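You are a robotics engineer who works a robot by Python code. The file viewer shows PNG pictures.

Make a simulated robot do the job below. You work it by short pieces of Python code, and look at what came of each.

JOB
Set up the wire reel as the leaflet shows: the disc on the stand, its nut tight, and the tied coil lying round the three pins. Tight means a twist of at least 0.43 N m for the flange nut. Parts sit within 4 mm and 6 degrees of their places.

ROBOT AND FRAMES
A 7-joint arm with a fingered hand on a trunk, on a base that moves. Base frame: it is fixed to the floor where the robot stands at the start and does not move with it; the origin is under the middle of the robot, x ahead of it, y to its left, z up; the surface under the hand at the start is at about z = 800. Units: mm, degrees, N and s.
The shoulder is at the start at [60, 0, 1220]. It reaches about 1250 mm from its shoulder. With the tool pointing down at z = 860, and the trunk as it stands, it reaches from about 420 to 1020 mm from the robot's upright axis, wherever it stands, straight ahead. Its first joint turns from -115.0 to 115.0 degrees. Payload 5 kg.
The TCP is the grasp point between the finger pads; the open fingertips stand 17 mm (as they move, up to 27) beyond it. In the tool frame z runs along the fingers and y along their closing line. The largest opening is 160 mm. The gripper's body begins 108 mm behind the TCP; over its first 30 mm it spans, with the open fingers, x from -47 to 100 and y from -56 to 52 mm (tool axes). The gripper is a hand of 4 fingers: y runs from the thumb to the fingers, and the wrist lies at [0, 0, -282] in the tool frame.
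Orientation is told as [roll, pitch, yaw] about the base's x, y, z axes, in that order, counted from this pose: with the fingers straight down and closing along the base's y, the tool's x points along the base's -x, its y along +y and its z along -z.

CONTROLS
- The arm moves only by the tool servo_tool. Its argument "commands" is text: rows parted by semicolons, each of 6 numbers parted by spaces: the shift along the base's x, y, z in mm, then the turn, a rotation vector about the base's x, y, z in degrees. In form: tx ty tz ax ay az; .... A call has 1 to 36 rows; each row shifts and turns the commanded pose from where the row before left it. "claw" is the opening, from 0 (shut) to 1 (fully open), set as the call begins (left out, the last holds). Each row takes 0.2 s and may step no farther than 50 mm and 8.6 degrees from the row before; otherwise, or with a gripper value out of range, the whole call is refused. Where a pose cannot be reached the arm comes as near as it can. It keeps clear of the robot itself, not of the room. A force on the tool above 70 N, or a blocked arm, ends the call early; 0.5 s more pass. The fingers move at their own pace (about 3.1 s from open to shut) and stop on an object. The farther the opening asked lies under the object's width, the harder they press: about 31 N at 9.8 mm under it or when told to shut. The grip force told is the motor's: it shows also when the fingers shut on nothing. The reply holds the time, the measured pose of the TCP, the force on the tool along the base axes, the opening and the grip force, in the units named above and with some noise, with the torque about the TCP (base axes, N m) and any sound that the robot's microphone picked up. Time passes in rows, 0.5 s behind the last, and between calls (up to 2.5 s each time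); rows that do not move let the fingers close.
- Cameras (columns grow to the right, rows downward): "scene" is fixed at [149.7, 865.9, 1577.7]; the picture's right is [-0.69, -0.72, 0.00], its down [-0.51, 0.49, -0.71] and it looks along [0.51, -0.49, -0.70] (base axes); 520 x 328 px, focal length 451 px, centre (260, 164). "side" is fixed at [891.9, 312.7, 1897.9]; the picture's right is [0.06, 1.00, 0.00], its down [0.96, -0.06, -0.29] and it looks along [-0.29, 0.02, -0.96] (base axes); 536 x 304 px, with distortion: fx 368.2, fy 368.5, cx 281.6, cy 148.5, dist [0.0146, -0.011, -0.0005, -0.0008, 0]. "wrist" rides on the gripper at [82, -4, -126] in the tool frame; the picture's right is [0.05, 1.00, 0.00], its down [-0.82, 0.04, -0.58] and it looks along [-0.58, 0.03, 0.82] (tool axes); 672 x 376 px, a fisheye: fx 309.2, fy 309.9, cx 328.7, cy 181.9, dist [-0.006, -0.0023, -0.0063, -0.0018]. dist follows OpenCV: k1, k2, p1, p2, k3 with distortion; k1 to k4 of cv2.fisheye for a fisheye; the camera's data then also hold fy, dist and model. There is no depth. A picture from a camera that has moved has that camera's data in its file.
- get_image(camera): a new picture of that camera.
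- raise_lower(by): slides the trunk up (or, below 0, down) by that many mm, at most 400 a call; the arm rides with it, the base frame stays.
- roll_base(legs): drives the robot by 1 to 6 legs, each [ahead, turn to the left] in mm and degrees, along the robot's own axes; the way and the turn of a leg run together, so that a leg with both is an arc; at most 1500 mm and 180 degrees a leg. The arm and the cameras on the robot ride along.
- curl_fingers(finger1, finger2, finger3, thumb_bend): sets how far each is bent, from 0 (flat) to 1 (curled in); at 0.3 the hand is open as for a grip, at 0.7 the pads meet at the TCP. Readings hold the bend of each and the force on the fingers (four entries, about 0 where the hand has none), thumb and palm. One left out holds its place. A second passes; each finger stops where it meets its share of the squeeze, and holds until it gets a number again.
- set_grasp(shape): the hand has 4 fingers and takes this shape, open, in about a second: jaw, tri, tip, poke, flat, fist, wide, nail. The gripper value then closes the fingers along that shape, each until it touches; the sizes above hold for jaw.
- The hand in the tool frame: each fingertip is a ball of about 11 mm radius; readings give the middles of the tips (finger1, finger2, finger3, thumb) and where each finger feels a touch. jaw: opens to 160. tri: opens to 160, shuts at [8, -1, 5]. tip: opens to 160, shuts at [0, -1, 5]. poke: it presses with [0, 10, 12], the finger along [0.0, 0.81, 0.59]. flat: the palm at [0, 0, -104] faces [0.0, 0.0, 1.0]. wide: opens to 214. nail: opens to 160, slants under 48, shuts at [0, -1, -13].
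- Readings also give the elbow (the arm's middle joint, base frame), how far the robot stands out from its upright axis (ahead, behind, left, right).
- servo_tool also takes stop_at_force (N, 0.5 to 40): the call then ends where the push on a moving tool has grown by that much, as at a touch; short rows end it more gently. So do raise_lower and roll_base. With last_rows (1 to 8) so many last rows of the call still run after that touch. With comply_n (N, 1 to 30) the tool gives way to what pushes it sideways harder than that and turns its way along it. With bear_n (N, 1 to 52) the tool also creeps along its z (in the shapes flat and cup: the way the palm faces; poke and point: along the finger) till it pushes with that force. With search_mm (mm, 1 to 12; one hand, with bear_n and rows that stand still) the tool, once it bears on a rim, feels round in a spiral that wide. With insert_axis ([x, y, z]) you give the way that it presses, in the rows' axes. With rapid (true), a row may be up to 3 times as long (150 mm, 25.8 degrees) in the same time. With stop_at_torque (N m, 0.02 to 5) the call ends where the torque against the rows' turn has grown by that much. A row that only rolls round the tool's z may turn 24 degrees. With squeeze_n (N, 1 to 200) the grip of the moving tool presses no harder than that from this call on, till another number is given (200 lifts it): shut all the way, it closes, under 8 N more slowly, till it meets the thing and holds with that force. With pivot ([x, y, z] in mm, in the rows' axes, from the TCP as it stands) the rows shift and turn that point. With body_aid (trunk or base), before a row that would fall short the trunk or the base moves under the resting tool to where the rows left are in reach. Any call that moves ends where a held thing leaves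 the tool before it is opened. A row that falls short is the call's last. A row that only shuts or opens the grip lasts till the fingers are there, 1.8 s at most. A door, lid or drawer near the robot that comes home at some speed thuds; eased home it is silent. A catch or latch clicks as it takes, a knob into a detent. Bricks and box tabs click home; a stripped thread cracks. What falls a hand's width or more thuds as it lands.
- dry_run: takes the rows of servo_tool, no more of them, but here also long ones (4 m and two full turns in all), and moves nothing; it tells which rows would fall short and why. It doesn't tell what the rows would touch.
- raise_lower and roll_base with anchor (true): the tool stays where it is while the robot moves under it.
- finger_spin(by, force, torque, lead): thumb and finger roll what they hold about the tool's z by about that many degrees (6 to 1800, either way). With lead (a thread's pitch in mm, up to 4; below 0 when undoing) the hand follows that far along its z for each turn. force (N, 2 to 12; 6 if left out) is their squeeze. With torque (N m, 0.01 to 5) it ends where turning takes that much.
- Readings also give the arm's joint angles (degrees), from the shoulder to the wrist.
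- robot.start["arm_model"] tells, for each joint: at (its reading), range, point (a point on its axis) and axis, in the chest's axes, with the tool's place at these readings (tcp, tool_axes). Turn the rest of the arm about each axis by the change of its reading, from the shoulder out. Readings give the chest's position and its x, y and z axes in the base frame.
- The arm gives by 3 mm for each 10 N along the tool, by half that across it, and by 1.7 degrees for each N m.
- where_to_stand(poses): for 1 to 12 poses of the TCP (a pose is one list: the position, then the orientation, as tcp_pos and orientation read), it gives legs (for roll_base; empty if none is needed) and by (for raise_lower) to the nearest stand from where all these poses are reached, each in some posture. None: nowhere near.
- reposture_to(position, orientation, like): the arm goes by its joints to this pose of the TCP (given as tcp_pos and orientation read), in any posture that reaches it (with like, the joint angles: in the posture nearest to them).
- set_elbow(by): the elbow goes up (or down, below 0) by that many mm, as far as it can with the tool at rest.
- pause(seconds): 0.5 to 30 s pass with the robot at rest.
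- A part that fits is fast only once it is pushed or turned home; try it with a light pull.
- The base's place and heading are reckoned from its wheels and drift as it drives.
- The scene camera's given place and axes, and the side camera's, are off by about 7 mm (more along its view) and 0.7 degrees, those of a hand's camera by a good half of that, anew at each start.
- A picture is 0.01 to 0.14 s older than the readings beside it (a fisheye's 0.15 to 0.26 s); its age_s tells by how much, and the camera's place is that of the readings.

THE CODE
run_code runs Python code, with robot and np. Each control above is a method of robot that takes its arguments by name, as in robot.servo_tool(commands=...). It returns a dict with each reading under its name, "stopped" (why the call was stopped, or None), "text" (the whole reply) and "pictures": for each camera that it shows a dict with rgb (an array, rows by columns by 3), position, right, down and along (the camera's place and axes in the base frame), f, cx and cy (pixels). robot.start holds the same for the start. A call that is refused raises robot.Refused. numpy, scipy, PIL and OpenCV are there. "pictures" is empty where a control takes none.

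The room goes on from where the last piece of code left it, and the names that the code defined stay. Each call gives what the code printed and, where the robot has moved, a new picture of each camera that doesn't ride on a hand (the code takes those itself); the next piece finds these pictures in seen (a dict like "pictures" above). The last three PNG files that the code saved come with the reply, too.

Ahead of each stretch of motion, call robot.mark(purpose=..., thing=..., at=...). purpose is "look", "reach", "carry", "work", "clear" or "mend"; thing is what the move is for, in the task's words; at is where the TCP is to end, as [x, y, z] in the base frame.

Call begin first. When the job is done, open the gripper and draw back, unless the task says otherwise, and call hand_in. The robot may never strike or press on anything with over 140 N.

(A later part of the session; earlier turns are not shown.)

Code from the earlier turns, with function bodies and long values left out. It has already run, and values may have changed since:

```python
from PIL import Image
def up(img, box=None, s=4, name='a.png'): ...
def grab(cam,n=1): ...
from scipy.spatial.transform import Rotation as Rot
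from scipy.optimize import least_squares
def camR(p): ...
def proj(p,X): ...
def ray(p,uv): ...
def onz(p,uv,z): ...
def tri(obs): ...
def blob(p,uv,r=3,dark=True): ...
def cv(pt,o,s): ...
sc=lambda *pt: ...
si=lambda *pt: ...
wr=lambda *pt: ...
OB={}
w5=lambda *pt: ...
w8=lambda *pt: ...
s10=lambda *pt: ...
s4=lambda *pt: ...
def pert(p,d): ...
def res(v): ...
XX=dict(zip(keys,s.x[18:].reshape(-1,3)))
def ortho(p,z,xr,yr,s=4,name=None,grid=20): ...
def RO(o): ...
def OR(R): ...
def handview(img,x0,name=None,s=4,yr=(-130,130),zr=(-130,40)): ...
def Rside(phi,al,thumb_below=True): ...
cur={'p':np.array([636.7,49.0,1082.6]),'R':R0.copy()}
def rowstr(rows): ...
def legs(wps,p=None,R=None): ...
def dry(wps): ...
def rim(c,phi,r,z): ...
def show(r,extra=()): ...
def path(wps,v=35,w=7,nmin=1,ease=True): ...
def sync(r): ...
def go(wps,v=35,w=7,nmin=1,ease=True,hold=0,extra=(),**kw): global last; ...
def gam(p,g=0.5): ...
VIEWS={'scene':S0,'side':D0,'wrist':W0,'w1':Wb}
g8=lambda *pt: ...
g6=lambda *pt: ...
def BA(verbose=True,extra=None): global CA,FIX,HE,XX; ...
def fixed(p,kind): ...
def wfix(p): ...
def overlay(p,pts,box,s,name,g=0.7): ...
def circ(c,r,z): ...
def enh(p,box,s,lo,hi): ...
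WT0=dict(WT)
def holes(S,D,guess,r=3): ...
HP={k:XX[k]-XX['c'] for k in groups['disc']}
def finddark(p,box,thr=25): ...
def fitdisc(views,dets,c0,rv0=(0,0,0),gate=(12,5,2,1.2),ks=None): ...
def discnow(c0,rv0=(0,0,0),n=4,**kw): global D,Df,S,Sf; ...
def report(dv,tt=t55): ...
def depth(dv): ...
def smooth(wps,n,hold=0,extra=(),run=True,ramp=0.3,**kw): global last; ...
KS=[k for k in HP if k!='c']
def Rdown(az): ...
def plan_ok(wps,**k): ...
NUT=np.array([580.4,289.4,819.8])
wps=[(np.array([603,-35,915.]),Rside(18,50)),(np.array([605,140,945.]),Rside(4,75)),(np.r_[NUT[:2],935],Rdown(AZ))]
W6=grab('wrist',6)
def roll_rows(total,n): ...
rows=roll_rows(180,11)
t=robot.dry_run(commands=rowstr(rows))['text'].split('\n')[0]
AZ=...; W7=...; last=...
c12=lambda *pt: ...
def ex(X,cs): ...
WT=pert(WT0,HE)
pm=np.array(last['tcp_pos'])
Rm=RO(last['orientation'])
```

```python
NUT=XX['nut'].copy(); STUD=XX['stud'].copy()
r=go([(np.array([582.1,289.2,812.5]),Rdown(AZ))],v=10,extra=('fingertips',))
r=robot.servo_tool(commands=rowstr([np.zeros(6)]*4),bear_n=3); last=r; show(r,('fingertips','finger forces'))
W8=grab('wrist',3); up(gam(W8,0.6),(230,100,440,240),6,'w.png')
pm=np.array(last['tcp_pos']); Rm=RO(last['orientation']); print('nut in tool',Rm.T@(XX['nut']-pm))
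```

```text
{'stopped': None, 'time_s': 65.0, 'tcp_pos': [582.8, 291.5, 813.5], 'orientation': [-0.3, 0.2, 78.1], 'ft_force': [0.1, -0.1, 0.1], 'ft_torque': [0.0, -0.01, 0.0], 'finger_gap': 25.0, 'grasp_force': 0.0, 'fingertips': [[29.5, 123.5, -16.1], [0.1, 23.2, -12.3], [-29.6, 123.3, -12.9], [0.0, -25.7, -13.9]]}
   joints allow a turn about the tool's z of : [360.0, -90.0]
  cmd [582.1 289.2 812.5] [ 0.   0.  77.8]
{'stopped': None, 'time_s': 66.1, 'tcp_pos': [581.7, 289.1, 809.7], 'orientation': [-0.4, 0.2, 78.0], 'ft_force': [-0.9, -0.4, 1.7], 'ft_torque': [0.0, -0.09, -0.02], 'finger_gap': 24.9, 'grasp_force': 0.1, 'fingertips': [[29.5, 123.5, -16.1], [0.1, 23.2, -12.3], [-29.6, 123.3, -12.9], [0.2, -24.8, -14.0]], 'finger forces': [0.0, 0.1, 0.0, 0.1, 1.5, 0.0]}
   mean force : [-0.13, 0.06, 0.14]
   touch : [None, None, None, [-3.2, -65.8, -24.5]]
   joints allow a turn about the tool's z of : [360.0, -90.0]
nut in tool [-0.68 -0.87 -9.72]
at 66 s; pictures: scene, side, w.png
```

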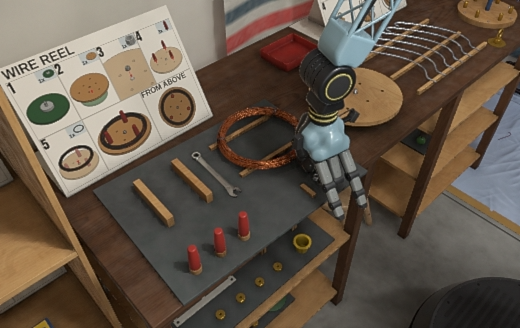

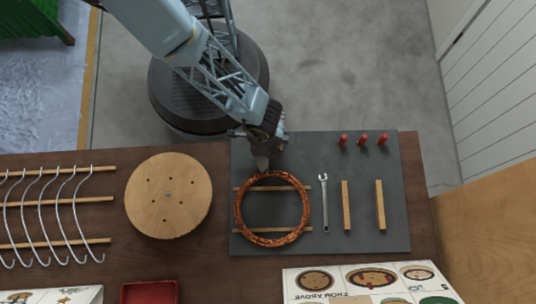

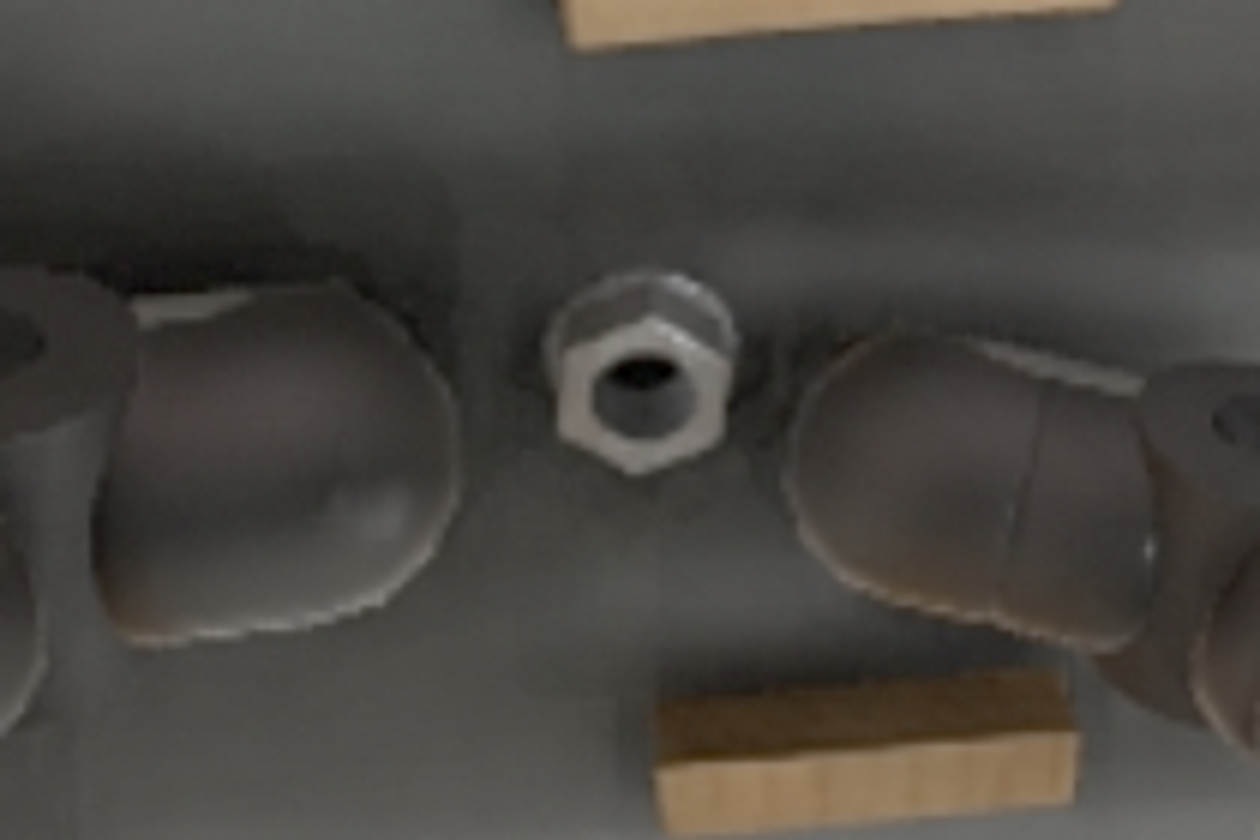

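```python
r=robot.servo_tool(commands=rowstr([np.zeros(6)]*7),bear_n=3,claw=0,squeeze_n=5); last=r; show(r,('fingertips','finger forces'))
W8=grab('wrist',3); up(gam(W8,0.6),(230,100,440,240),6,'w.png')
```

```text
{'stopped': None, 'time_s': 69.0, 'tcp_pos': [582.2, 289.3, 809.9], 'orientation': [-0.4, 0.2, 78.1], 'ft_force': [0.2, 0.5, 2.8], 'ft_torque': [0.05, -0.04, 0.01], 'finger_gap': 5.7, 'grasp_force': 5.1, 'fingertips': [[30.4, 100.4, 1.8], [0.1, 12.5, -12.4], [-30.7, 99.9, 2.0], [-0.5, -16.8, -14.3]], 'finger forces': [0.0, 4.9, 0.0, 0.1, 5.5, 0.0]}
   mean force : [0.23, -0.06, 3.43]
   touch : [None, [0.8, 3.9, -3.4], None, [0.5, -9.5, -3.8]]
   joints allow a turn about the tool's z of : [360.0, -90.0]
at 69 s; pictures: scene, side, w.png
```

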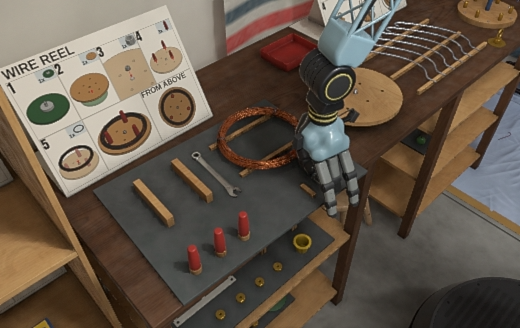

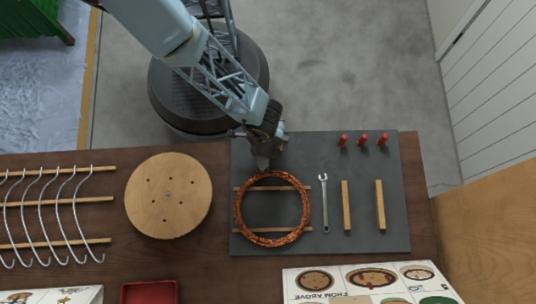

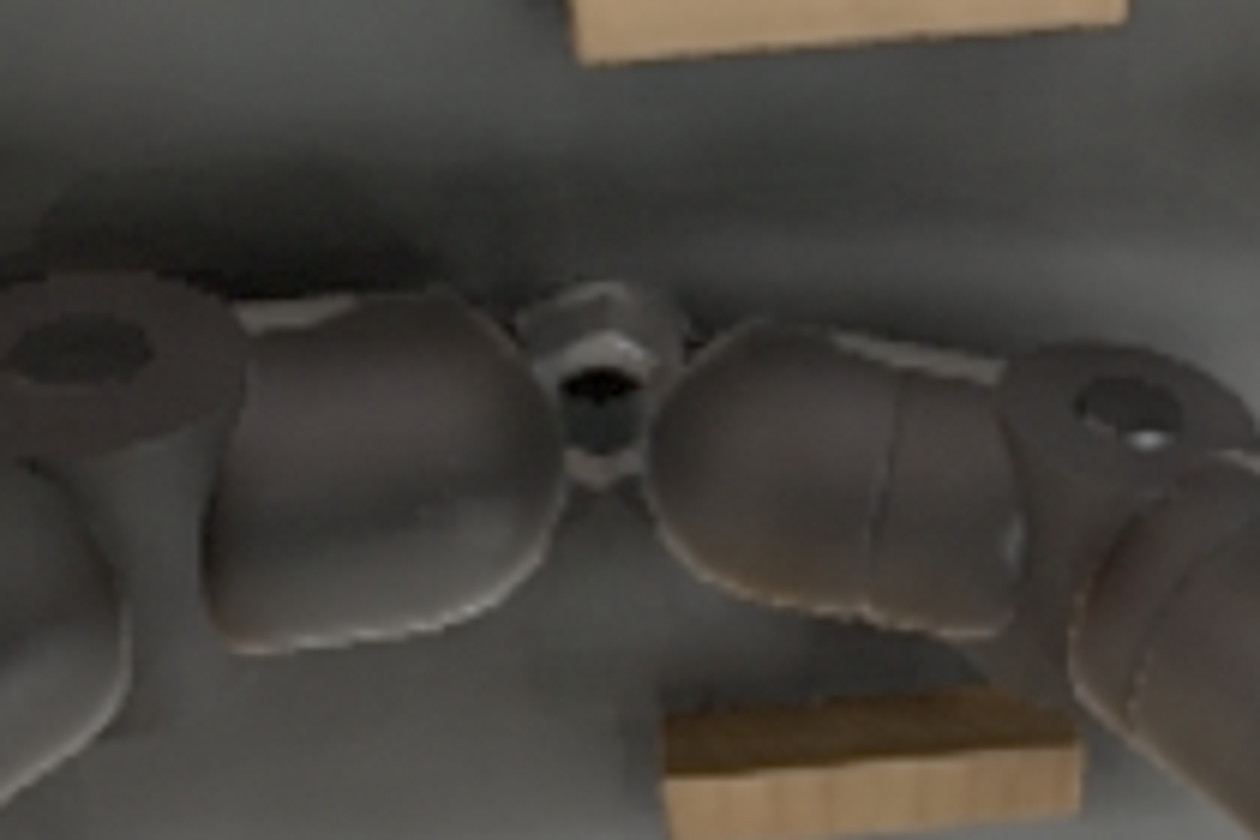

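```python
robot.mark(purpose='carry',thing='flange nut',at=[float(STUD[0]),float(STUD[1]),856.])
cur['p']=np.array([582.1,289.2,809.2]); cur['R']=Rdown(AZ)
r=go([(cur['p']+[0,0,56],cur['R'])],v=8,ease=False,hold=1,extra=('fingertips','finger forces','bend'))
W8=grab('wrist',3); up(gam(W8,0.6),None,2,'a.png'); up(gam(W8,0.6),(290,120,380,210),12,'w.png')
```

```text
{'stopped': None, 'time_s': 70.9, 'tcp_pos': [580.3, 290.8, 867.7], 'orientation': [-0.3, 0.2, 78.1], 'ft_force': [0.7, -0.1, 0.9], 'ft_torque': [-0.02, -0.03, 0.03], 'finger_gap': 5.2, 'grasp_force': 5.0, 'fingertips': [[30.4, 100.4, 1.8], [-0.8, 11.4, -12.1], [-30.7, 99.9, 2.0], [-0.5, -16.8, -14.3]], 'finger forces': [0.1, 4.0, 0.0, 0.1, 4.2, 0.0], 'bend': [0.23, 0.74, 0.23, 0.58]}
   touch : [None, [0.2, 3.9, -5.1], None, [-0.1, -8.8, -3.0]]
   joints allow a turn about the tool's z of : [360.0, -90.0]
  cmd [582.1 289.2 865.2] [ 0.   0.  77.8]
at 71 s; pictures: scene, side, a.png, w.png
```

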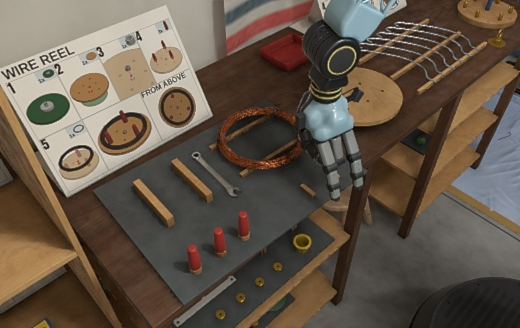

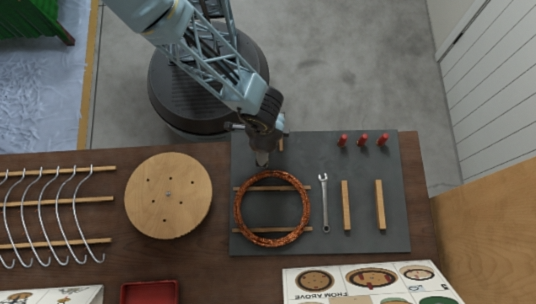

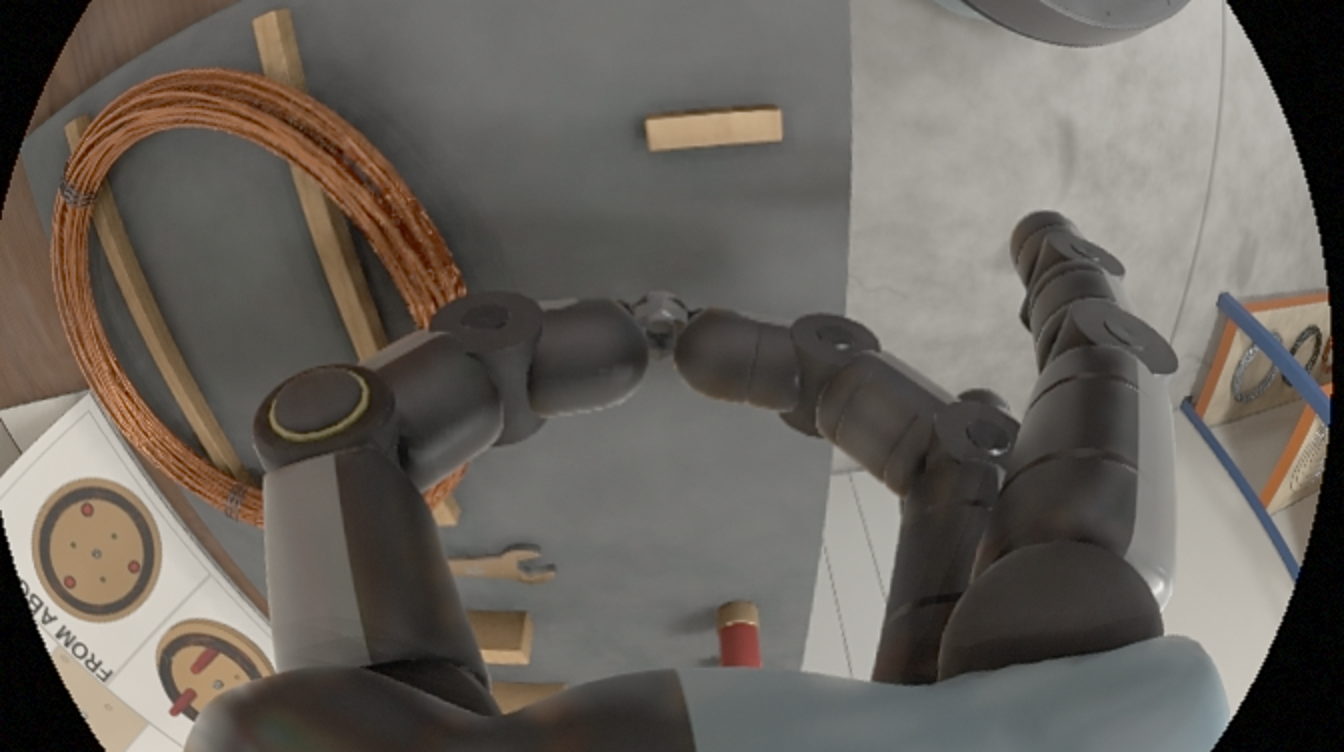

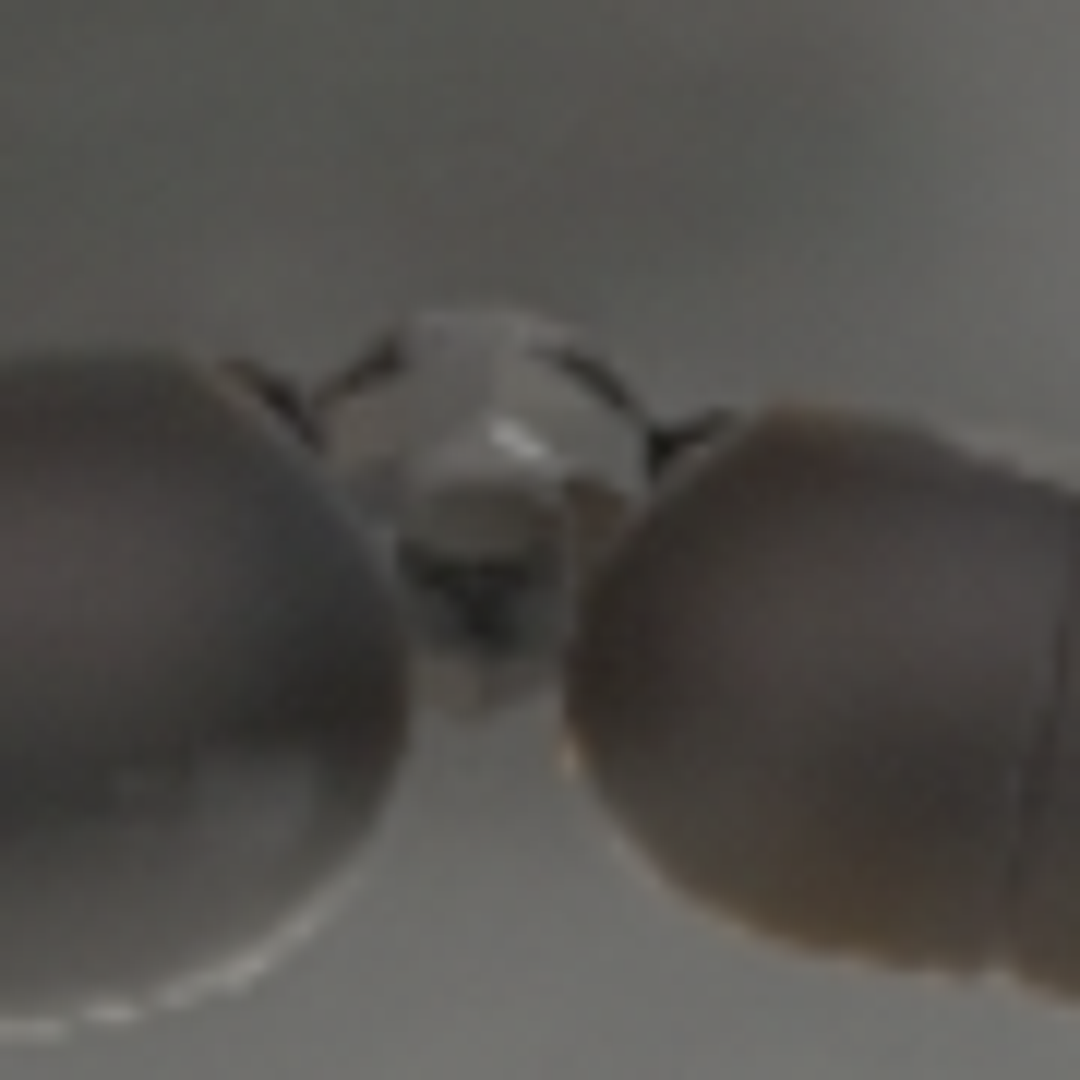

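```python
W8=grab('wrist',6)
def intool(uv,z): return onz(WT,uv,z)[0]
n12=lambda *pt: cv(pt,(290,120),12)
for z in (-10.5,-9.5,-8.5): print(z,intool(n12(482,570),z),intool(n12(500,420),z),intool(n12(470,715),z))
for z in (-1.5,-0.5,0.5): print(z,intool(n12(490,312),z))
nT=np.array([0,-2.4,0])
Rn=Rdown(AZ)
tgt=np.r_[STUD[:2],863]-Rn@nT
wps=[(np.array([610,215,882.]),Rn),(np.array([688,35,880.]),Rn),(tgt,Rn)]
if plan_ok(wps,v=28):
    r=go(wps,v=28,hold=2,extra=('fingertips','finger forces','joint angles'))
    W9=grab('wrist',6); up(gam(W9,0.6),None,2,'a.png'); up(gam(W9,0.6),(290,110,380,200),12,'w.png')
```

```text
-10.5 [  0.34  -1.42 -10.5 ] [  7.1  -1.1 -10.5] [ -6.54  -1.55 -10.5 ]
-9.5 [-0.31 -1.39 -9.5 ] [ 6.52 -1.06 -9.5 ] [-7.24 -1.51 -9.5 ]
-8.5 [-0.95 -1.36 -8.5 ] [ 5.93 -1.02 -8.5 ] [-7.93 -1.48 -8.5 ]
-1.5 [ 6.8  -1.43 -1.5 ]
-0.5 [ 6.26 -1.4  -0.5 ]
0.5 [ 5.71 -1.37  0.5 ]
14 every row is in reach
{'stopped': None, 'time_s': 74.2, 'tcp_pos': [698.8, 2.7, 864.4], 'orientation': [-0.3, 0.2, 78.1], 'ft_force': [-0.9, 0.5, -0.6], 'ft_torque': [-0.01, -0.01, -0.02], 'finger_gap': 5.2, 'grasp_force': 5.2, 'fingertips': [[30.4, 100.4, 1.8], [-0.8, 11.4, -12.1], [-30.7, 99.9, 2.0], [-0.5, -16.8, -14.3]], 'finger forces': [0.0, 4.0, 0.1, 0.1, 4.1, 0.0], 'joint angles': [23.6, 50.9, 31.5, 106.9, -45.1, 35.4, -131.3]}
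   mean force : [0.15, 0.23, 0.12]
   touch : [None, [-0.6, 3.5, -3.6], None, [0.5, -8.8, -3.5]]
   joints allow a turn about the tool's z of : [360.0, -60.0]
  cmd [698.7    2.56 863.  ] [ 0.   0.  77.8]
at 74 s; pictures: scene, side, a.png, w.png
```

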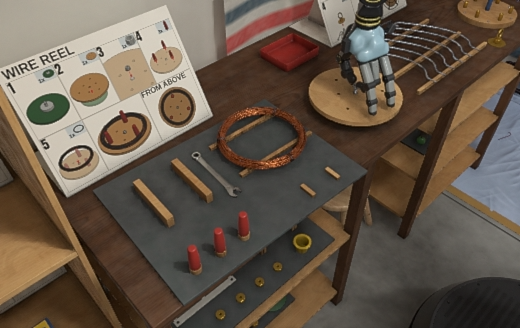

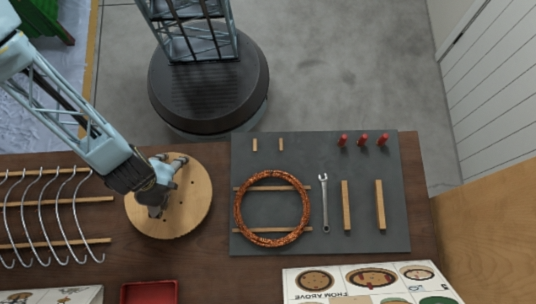

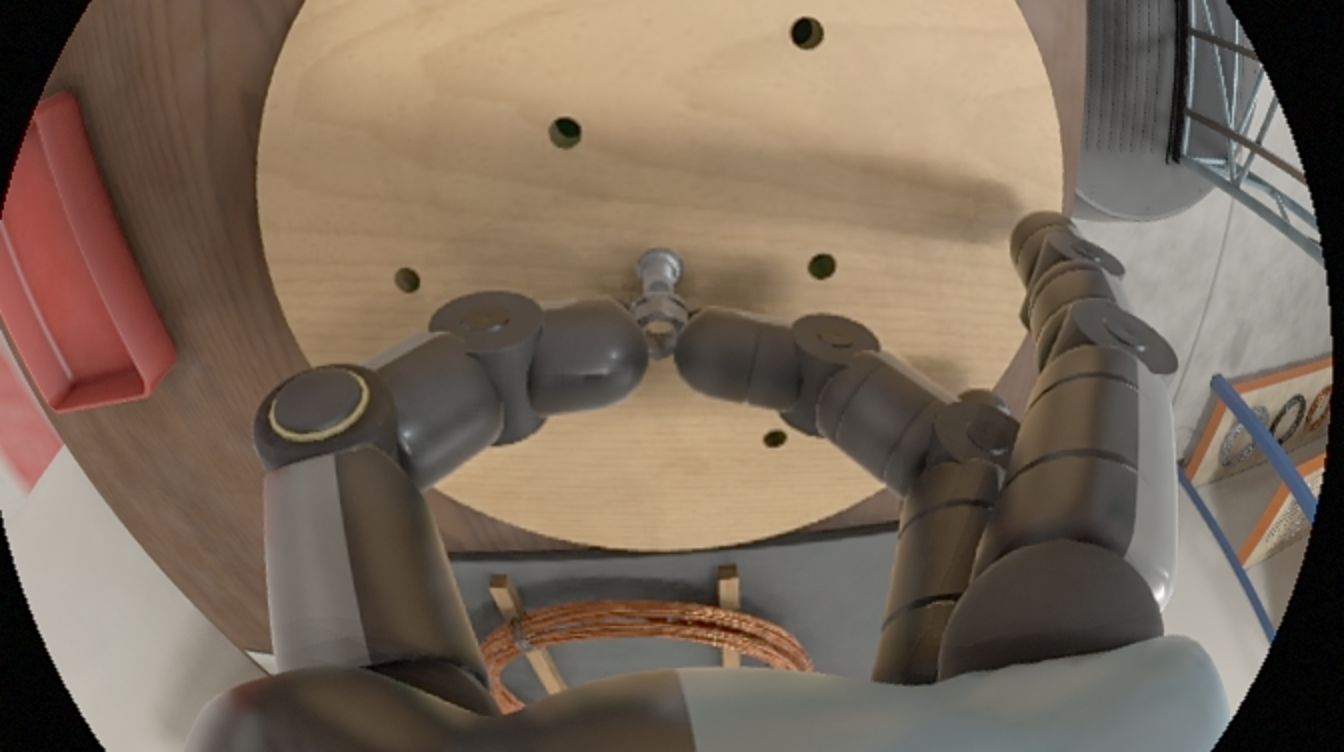

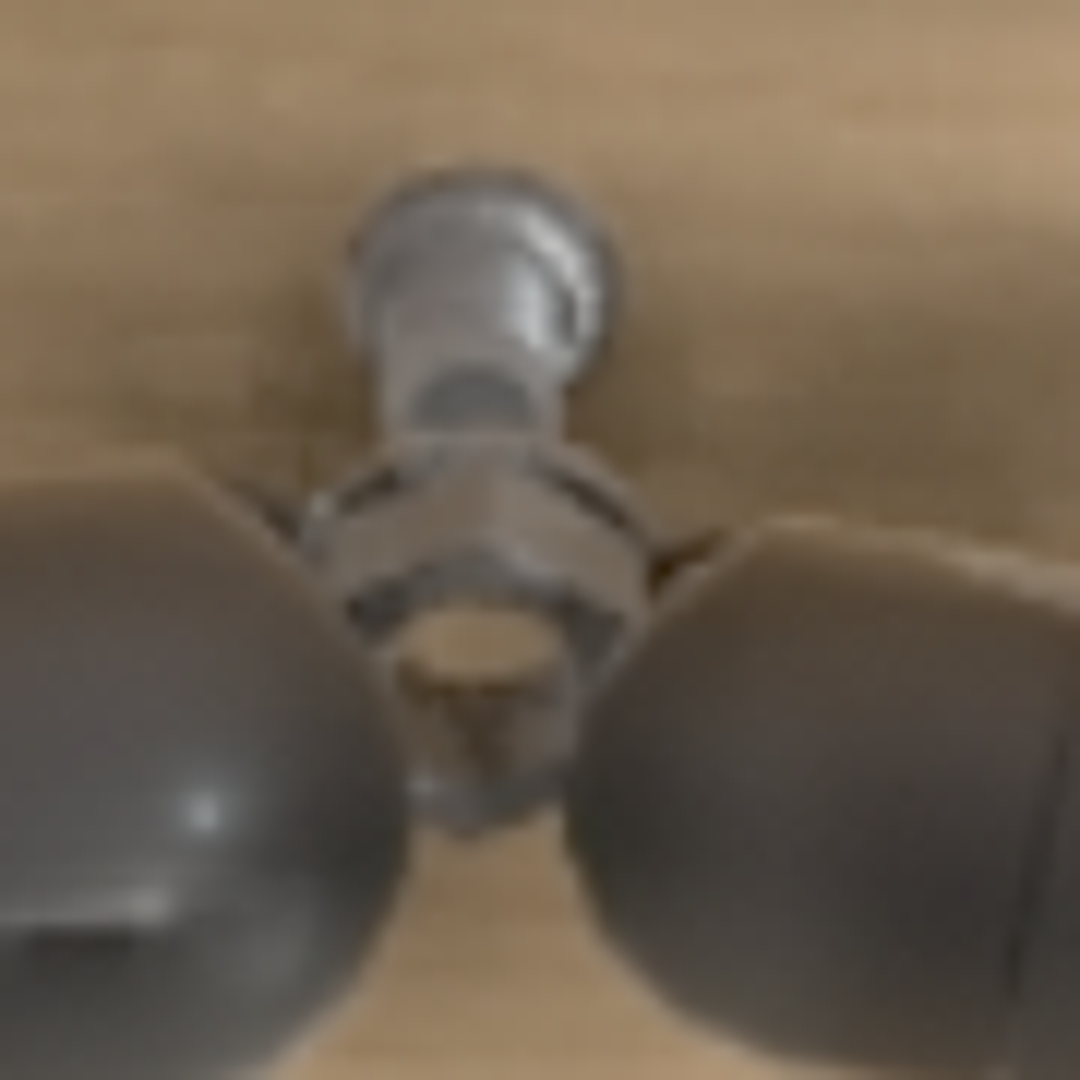

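```python
for k,(rr,aa) in {'o_far':(74.7,-2.5),'o_r':(74.7,-122.5),'o_l':(74.7,117.5),'i_near':(45.8,177.5),'i_r':(45.8,-62.5),'i_l':(45.8,57.5)}.items():
    HP[k]=np.array([rr*np.cos(np.radians(aa)),rr*np.sin(np.radians(aa)),0])
def hole_c(p,uv,r=12):
    g=p['frgb'][...,0]; u,v=int(round(uv[0])),int(round(uv[1]))
    if v-r<0 or u-r<0 or v+r>=g.shape[0] or u+r>=g.shape[1]: return None
    w=g[v-r:v+r+1,u-r:u+r+1]; bg=np.median(np.concatenate([w[0],w[-1],w[:,0],w[:,-1]]))
    a=np.clip((0.85*bg-w)/(0.2*bg),0,1); yy,xx=np.mgrid[v-r:v+r+1,u-r:u+r+1]
    if a.sum()<10: return None
    return np.array([(a*xx).sum(),(a*yy).sum()])/a.sum()
def pnp(Wp,obs,v0,level=True):
    ks=list(obs); P=np.array([HP[k] for k in ks]); U=np.array([obs[k] for k in ks])
    def f(v):
        r=(proj(Wp,v[:3]+Rot.from_rotvec(np.radians(v[3:])).apply(P))-U).ravel()/0.3
        return np.r_[r,v[3:5]/(0.3 if level else 10)]
    s=least_squares(f,v0); print('pnp',s.x,'res',(s.fun[:-2]*0.3).round(1)); return s.x
W9c=wfix(W9)
obs={'o_r':hole_c(W9,wr(807,33)),'i_r':hole_c(W9,wr(565,132)),'o_far':hole_c(W9,wr(407,280),10),'i_near':hole_c(W9,wr(822,266),10),'o_l':hole_c(W9,wr(775,438),8)}
dw=pnp(W9c,obs,np.r_[STUD[:2],842.8,0,0,-4.4])
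m12=lambda *pt: cv(pt,(290,110),12)
pm=np.array(last['tcp_pos']); Rm=RO(last['orientation'])
print('shank',onz(W9c,m12(484,285),dw[2]),'hole',onz(W9c,m12(480,283),dw[2]))
for z in (852,854,856): print('tip',onz(W9c,m12(472,412),z))
print('nut top',onz(W9c,m12(482,690),pm[2]+9.6), 'tcp',pm)
```

```text
pnp [700.51   1.56 840.13  -0.51  -0.29  -4.62] res [-0.1 -0.1 -0.1 -0.   0.4  0.1  0.2 -0.2 -0.4  0.5]
shank [[700.48   1.28 840.13]] hole [[700.65   1.15 840.13]]
tip [[701.     1.51 852.  ]]
tip [[700.82   0.45 854.  ]]
tip [[700.64  -0.6  856.  ]]
nut top [[700.52   1.9  874.  ]] tcp [698.8   2.7 864.4]
at 74 s; pictures: none, as the robot has not moved
```

```python
r=go([(cur['p']+[0,-0.6,-8],Rn)],v=2.7,ease=False,extra=('finger forces',))
r=robot.servo_tool(commands=rowstr([np.zeros(6)]*7),bear_n=3); last=r; sync(r); show(r,('fingertips','finger forces'))
W9=grab('wrist',6); up(gam(W9,0.6),None,2,'a.png'); up(gam(W9,0.6),(290,110,380,200),12,'w.png')
```

```text
{'stopped': None, 'time_s': 75.1, 'tcp_pos': [699.6, 3.0, 856.7], 'orientation': [-0.3, 0.2, 78.1], 'ft_force': [0.0, -0.1, 0.2], 'ft_torque': [-0.04, 0.01, 0.0], 'finger_gap': 5.3, 'grasp_force': 4.7, 'finger forces': [0.1, 4.5, 0.0, 0.1, 4.5, 0.0]}
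   touch : [None, [0.6, 4.3, -2.9], None, [1.6, -9.3, -3.2]]
   joints allow a turn about the tool's z of : [360.0, -60.0]
  cmd [698.7    1.96 855.  ] [ 0.   0.  77.8]
{'stopped': None, 'time_s': 76.7, 'tcp_pos': [699.8, 3.3, 856.7], 'orientation': [-0.4, 0.2, 78.1], 'ft_force': [-0.6, 1.5, 3.1], 'ft_torque': [-0.02, -0.01, 0.03], 'finger_gap': 4.6, 'grasp_force': 5.1, 'fingertips': [[30.4, 100.4, 1.8], [-0.8, 11.4, -12.1], [-30.7, 99.9, 2.0], [-0.5, -17.0, -13.3]], 'finger forces': [0.1, 5.0, 0.0, 0.0, 6.1, 0.0]}
   mean force : [-0.07, 0.63, 2.86]
   touch : [None, [2.1, 3.4, -1.5], None, [1.1, -9.1, -4.2]]
   joints allow a turn about the tool's z of : [360.0, -60.0]
at 77 s; pictures: scene, side, a.png, w.png
```

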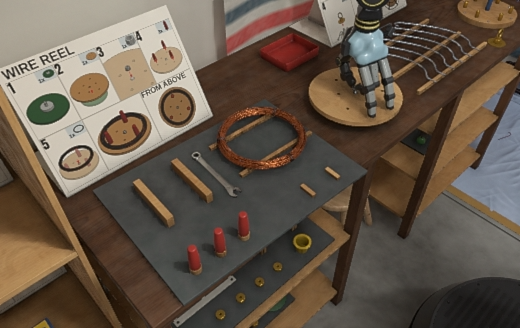

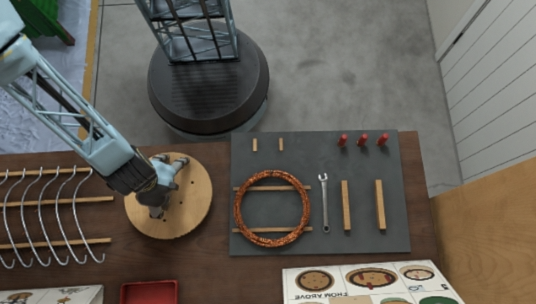

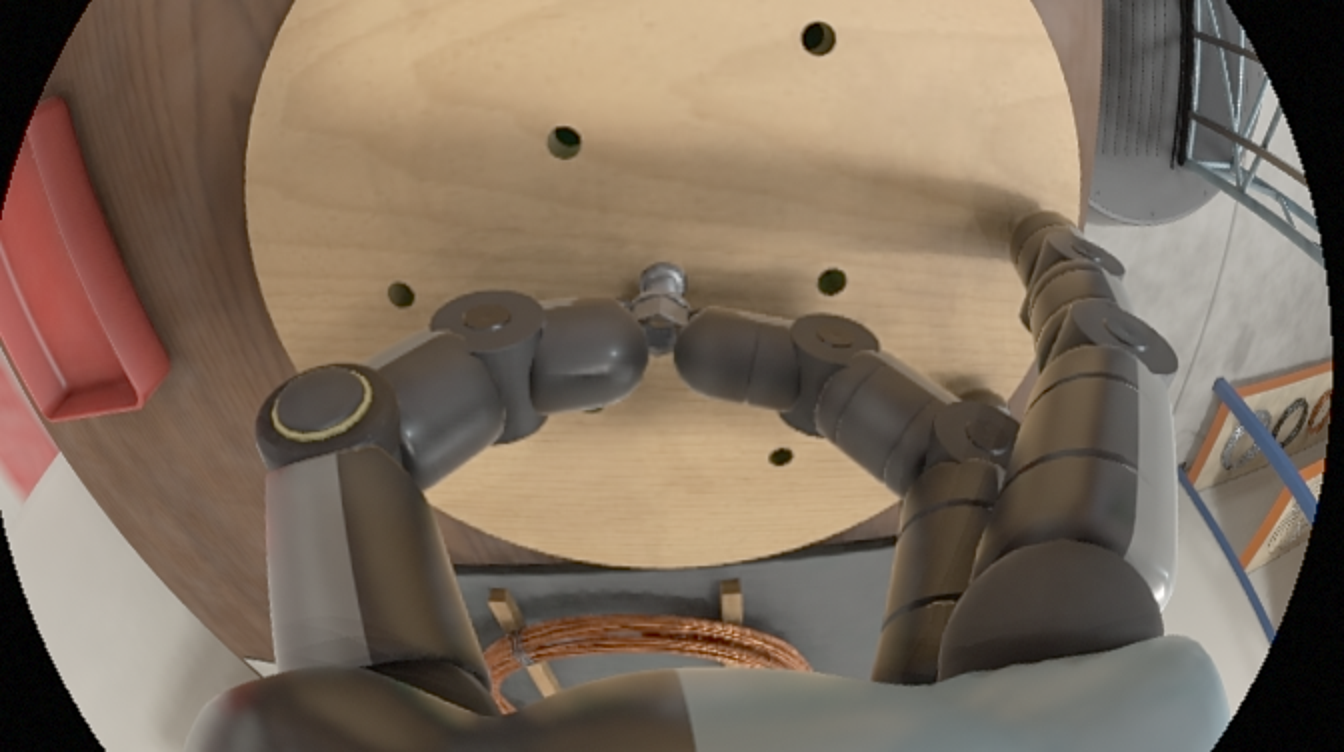

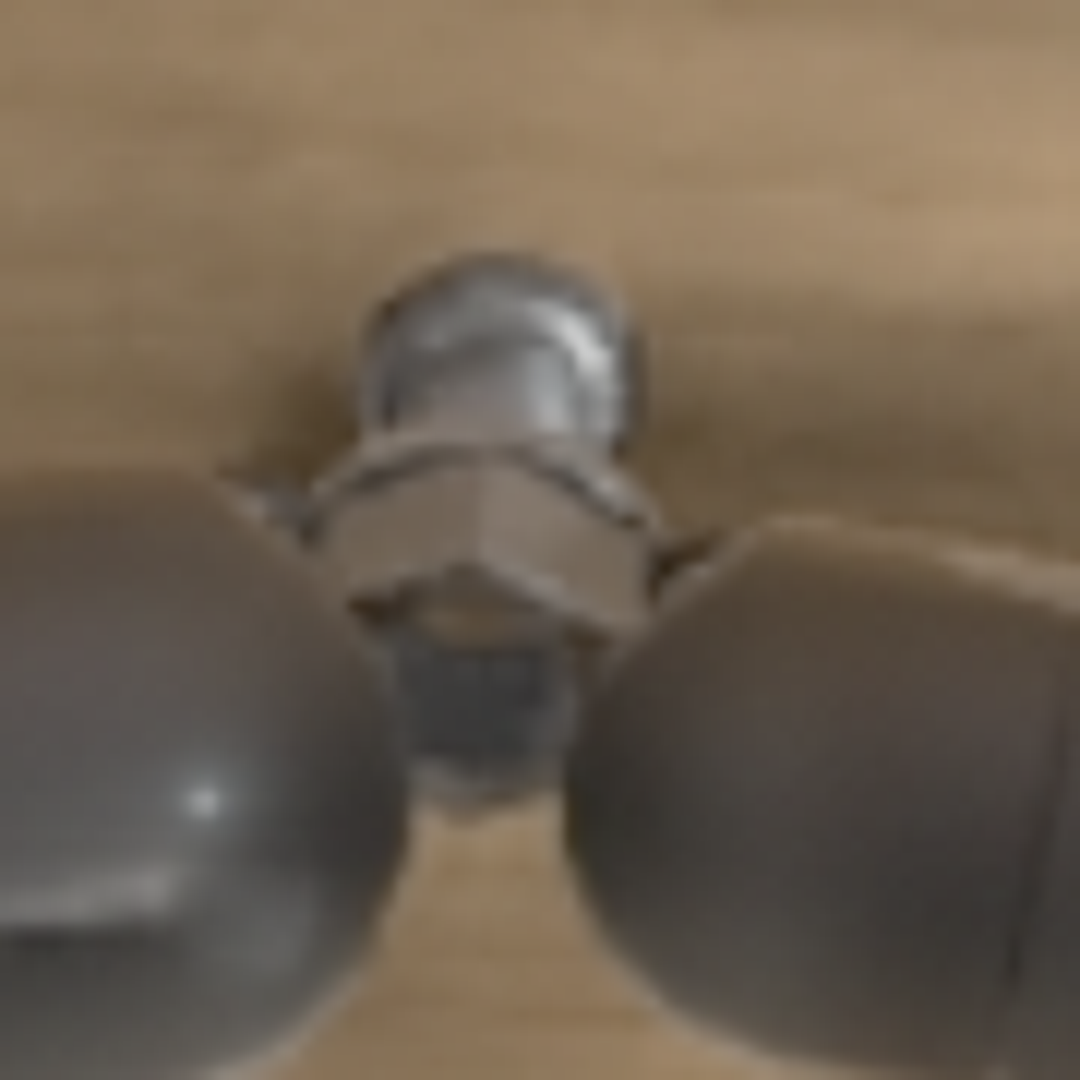

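```python
def discw(W,v0,rad=None):
    Wp=wfix(W); obs={}
    for k in KS:
        X=v0[:3]+Rot.from_rotvec(np.radians(v0[3:])).apply(HP[k]); uv=proj(Wp,X)[0]
        rr=int(np.ceil(4.2/np.linalg.norm(X-Wp['position'])*310+4))
        u,v=int(round(uv[0])),int(round(uv[1]))
        if not(rr<u<672-rr and rr<v<376-rr): continue
        w=W['frgb'][v-rr:v+rr+1,u-rr:u+rr+1]; b=np.concatenate([w[0],w[-1],w[:,0],w[:,-1]])
        if (b[:,0]>1.2*b[:,2]).mean()<0.95 or b[:,0].min()<0.6*np.median(b[:,0]): continue
        h=hole_c(W,uv,rr)
        if h is not None: obs[k]=h
    print(list(obs)); return pnp(Wp,obs,v0)
dw=discw(W9,dw); W9c=wfix(W9)
pm=np.array(last['tcp_pos'])
print('shank',onz(W9c,m12(499,383),dw[2]))
for z in (9.6,10.4): print('nut top',onz(W9c,m12(482,680),pm[2]+z), 'tcp',pm)
```

```text
['o_far', 'o_r', 'i_near', 'i_r']
pnp [701.48   2.56 841.21  -0.1   -0.25  -4.71] res [-0.1 -0.2 -0.3  0.2  0.5 -0.  -0.1  0. ]
shank [[701.55   2.37 841.21]]
nut top [[702.11   2.05 866.3 ]] tcp [699.8   3.3 856.7]
nut top [[702.03   1.56 867.1 ]] tcp [699.8   3.3 856.7]
at 77 s; pictures: none, as the robot has not moved
```

```python
robot.mark(purpose='work',thing='flange nut',at=[700.,2.,855.])
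Rm=RO(last['orientation']); pv=Rm@np.array([0,-1.9,0])
rows=[np.array([-0.25,0.15,0,0,0,-6.])]*2+[np.array([0,0,0,0,0,-8.5])]*34
print(robot.dry_run(commands=rowstr(rows))['text'].split('\n')[0])
r=robot.servo_tool(commands=rowstr(rows),bear_n=2.5,pivot=[float(v) for v in pv],stop_at_torque=0.25); last=r; sync(r); show(r,('fingertips','finger forces','joint angles'))
W10=grab('wrist',6); up(gam(W10,0.6),None,2,'a.png'); up(gam(W10,0.6),(290,110,380,200),12,'w.png')
```

```text
every row is in reach
{'stopped': None, 'time_s': 84.5, 'tcp_pos': [698.6, -0.7, 852.6], 'orientation': [-0.2, 0.2, 136.8], 'ft_force': [-0.9, -4.3, 2.4], 'ft_torque': [-0.03, 0.1, 0.08], 'finger_gap': 5.2, 'grasp_force': 5.1, 'fingertips': [[30.4, 100.4, 1.8], [-0.9, 13.3, -10.9], [-30.7, 99.9, 2.0], [0.7, -15.7, -14.4]], 'finger forces': [0.4, 5.9, 0.9, 0.0, 2.1, 0.1], 'joint angles': [-25.9, 53.1, -33.9, 106.8, 49.6, 35.7, 93.7]}
   touch : [[30.2, 99.8, 12.0], [0.6, 5.5, -1.7], [-30.3, 100.3, 11.4], [2.4, -7.3, -1.9]]
   joints allow a turn about the tool's z of : [90.0, -360.0]
at 85 s; pictures: scene, side, a.png, w.png
```

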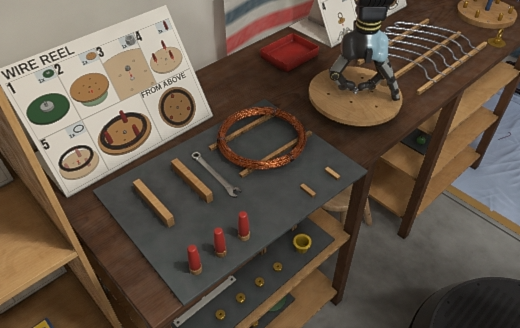

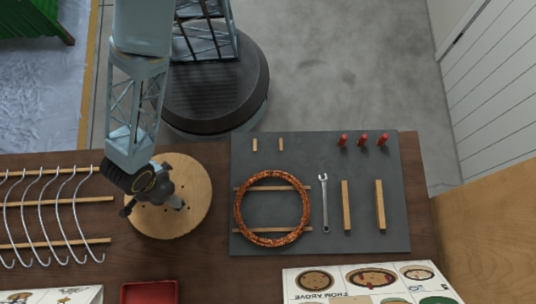

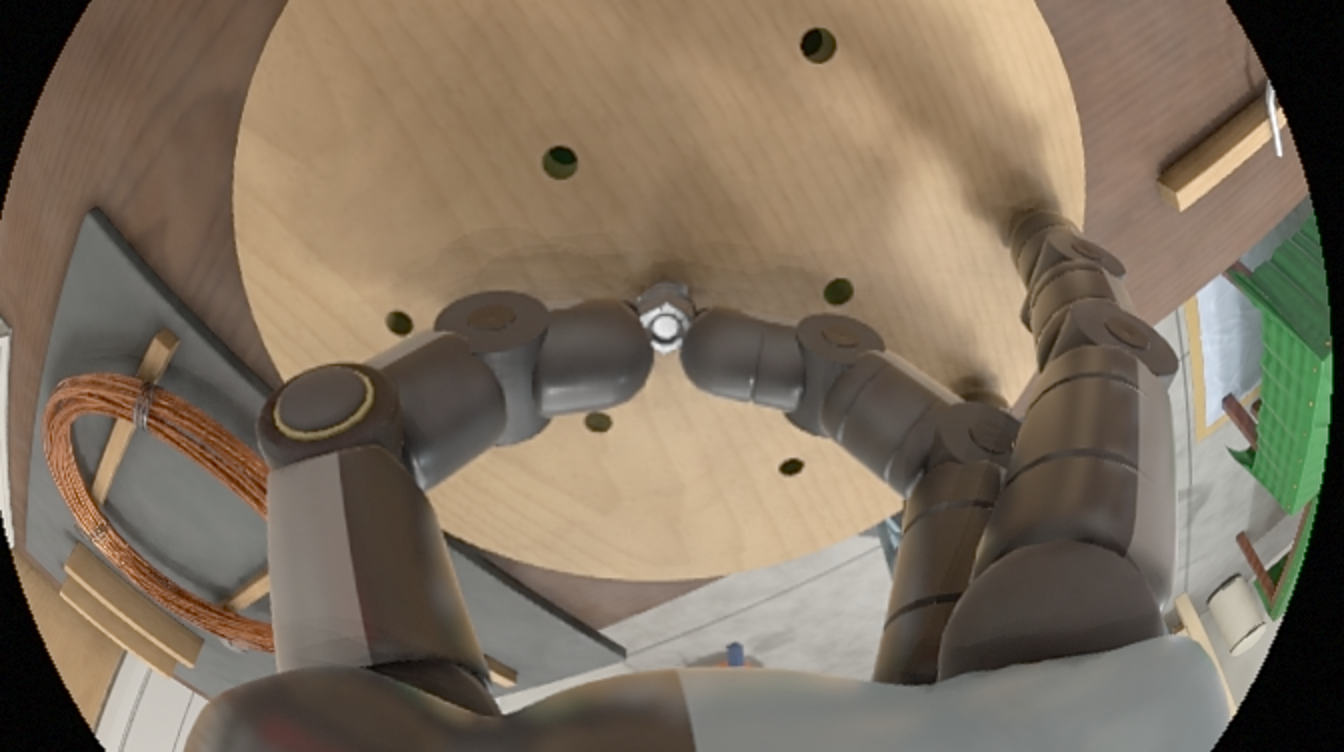

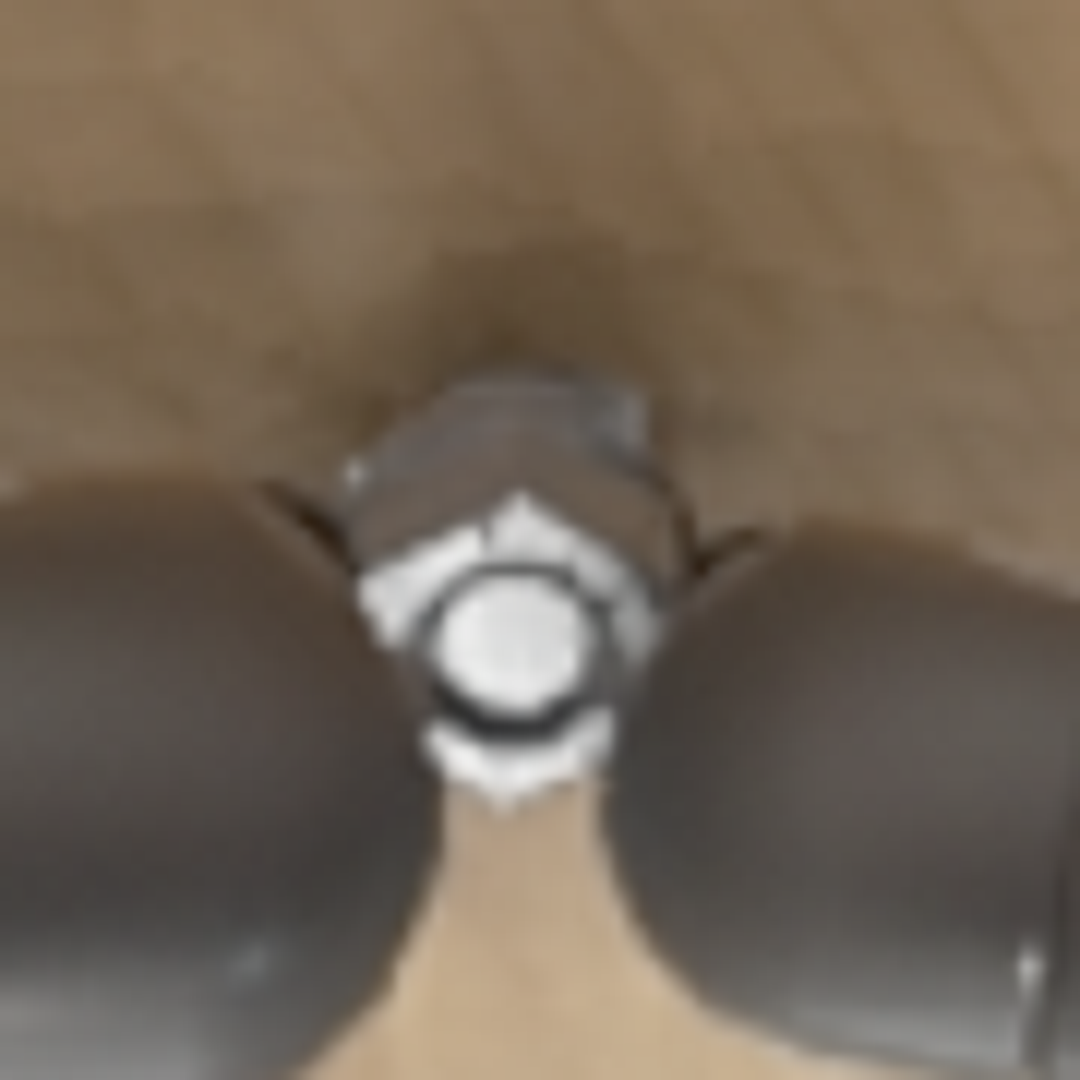

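```python
W10=grab('wrist',6); W10c=wfix(W10)
obs={'o_r':hole_c(W10,wr(818,45),13),'i_r':hole_c(W10,wr(560,162),13),'o_far':hole_c(W10,wr(399,322),10),'i_near':hole_c(W10,wr(838,291),11),'o_l':hole_c(W10,wr(791,467),9),'i_l':hole_c(W10,wr(598,422),9)}
dw=pnp(W10c,obs,np.r_[STUD[:2],841,0,0,55],level=False)
def zaxis(Wp,uv,xy):
    d=ray(Wp,uv)[0]; o=Wp['position']; t=((np.array(xy)-o[:2])@d[:2])/(d[:2]@d[:2]); X=o+t*d; return X[2],np.linalg.norm(X[:2]-xy)
print('stud top',zaxis(W10c,m12(513,638),dw[:2]),'nut top',zaxis(W10c,m12(513,652),dw[:2]))
pm=np.array(last['tcp_pos']); Rm=RO(last['orientation']); print('axis in tool',Rm.T@(np.r_[dw[:2],854]-pm))
```

```text
pnp [698.87   0.68 841.54  -1.19  -2.13  55.82] res [-0.1  0.3 -0.4  0.3 -0.4 -1.6  0.  -0.1 -0.1 -1.   1.   2.1]
stud top (np.float64(854.0978903318539), np.float64(0.49479440822358606)) nut top (np.float64(855.1843058464535), np.float64(0.4953213514587569))
axis in tool [-0.74 -1.2  -1.4 ]
at 85 s; pictures: none, as the robot has not moved
```

```python
Rm=RO(last['orientation']); ax=-Rm[:,0]; ax[2]=0; ax/=np.linalg.norm(ax)
rows=[np.r_[np.array([-0.5,-1.2,0.3])/3,ax*5.5/3]]*3+[np.zeros(6)]
r=robot.servo_tool(commands=rowstr(rows)); last=r; sync(r); show(r,('fingertips','finger forces'))
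W11=grab('wrist',4)
r=robot.finger_spin(by=360,lead=1.25,force=5,torque=0.15); last=r; sync(r); print(r['text'])
W12=grab('wrist',6); up(gam(W12,0.6),None,2,'a.png')
Image.fromarray(np.hstack([np.array(Image.fromarray(gam(W,0.6)).crop((300,115,365,200)).resize((650,850),Image.BICUBIC)) for W in (W11,W12)])).save('w.png')
```

```text
{'stopped': None, 'time_s': 85.4, 'tcp_pos': [697.2, 0.0, 851.1], 'orientation': [4.9, 0.2, 136.8], 'ft_force': [-0.6, -1.1, 1.0], 'ft_torque': [0.06, -0.02, 0.0], 'finger_gap': 4.8, 'grasp_force': 5.2, 'fingertips': [[30.4, 100.4, 1.8], [0.6, 11.7, -11.2], [-30.7, 99.9, 2.0], [0.0, -16.9, -13.2]], 'finger forces': [0.0, 5.1, 0.0, 0.0, 3.5, 0.0]}
   touch : [None, [1.9, 5.8, -2.5], None, [1.6, -7.7, -1.4]]
   joints allow a turn about the tool's z of : [90.0, -360.0]
time_s: 112.4
tcp_pos: [700.7, 0.0, 852.1]
orientation: [6.1, -0.2, 136.7]
ft_force: [0.1, -0.2, 0.1]
mean force: [-0.02, -0.23, 0.15]
ft_torque: [0.0, 0.01, 0.04]
finger_gap: 12.1
grasp_force: 0.0
shape: nail
bend: [0.02, 0.72, 0.02, 0.58]
finger forces: [0.1, 0.0, 0.0, 0.1, 0.0, 0.0]
fingertips: [[29.9, 124.0, -14.9], [0.6, 17.4, -10.5], [-29.1, 124.2, -14.6], [0.4, -19.4, -14.6]]
joint angles: [-27.9, 55.3, -35.4, 102.8, 40.1, 40.0, 103.9]
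elbow: [453.6, 178.4, 1473.6]
trunk travel left (down, up): [-573.0, 417.0]
robot x, y, heading: [2.4, 2.1, -0.1]
stands out: [799.0, 310.0, 350.0, 350.0]
chest position: [0.7, -0.4, 1217.7]
chest axes: [[1.0, 0.0, -0.0001], [0.0, 1.0, -0.0001], [0.0001, 0.0001, 1.0]]
fingers rolled: 360.0
strokes: 3
at 112 s; pictures: scene, side, a.png, w.png
```

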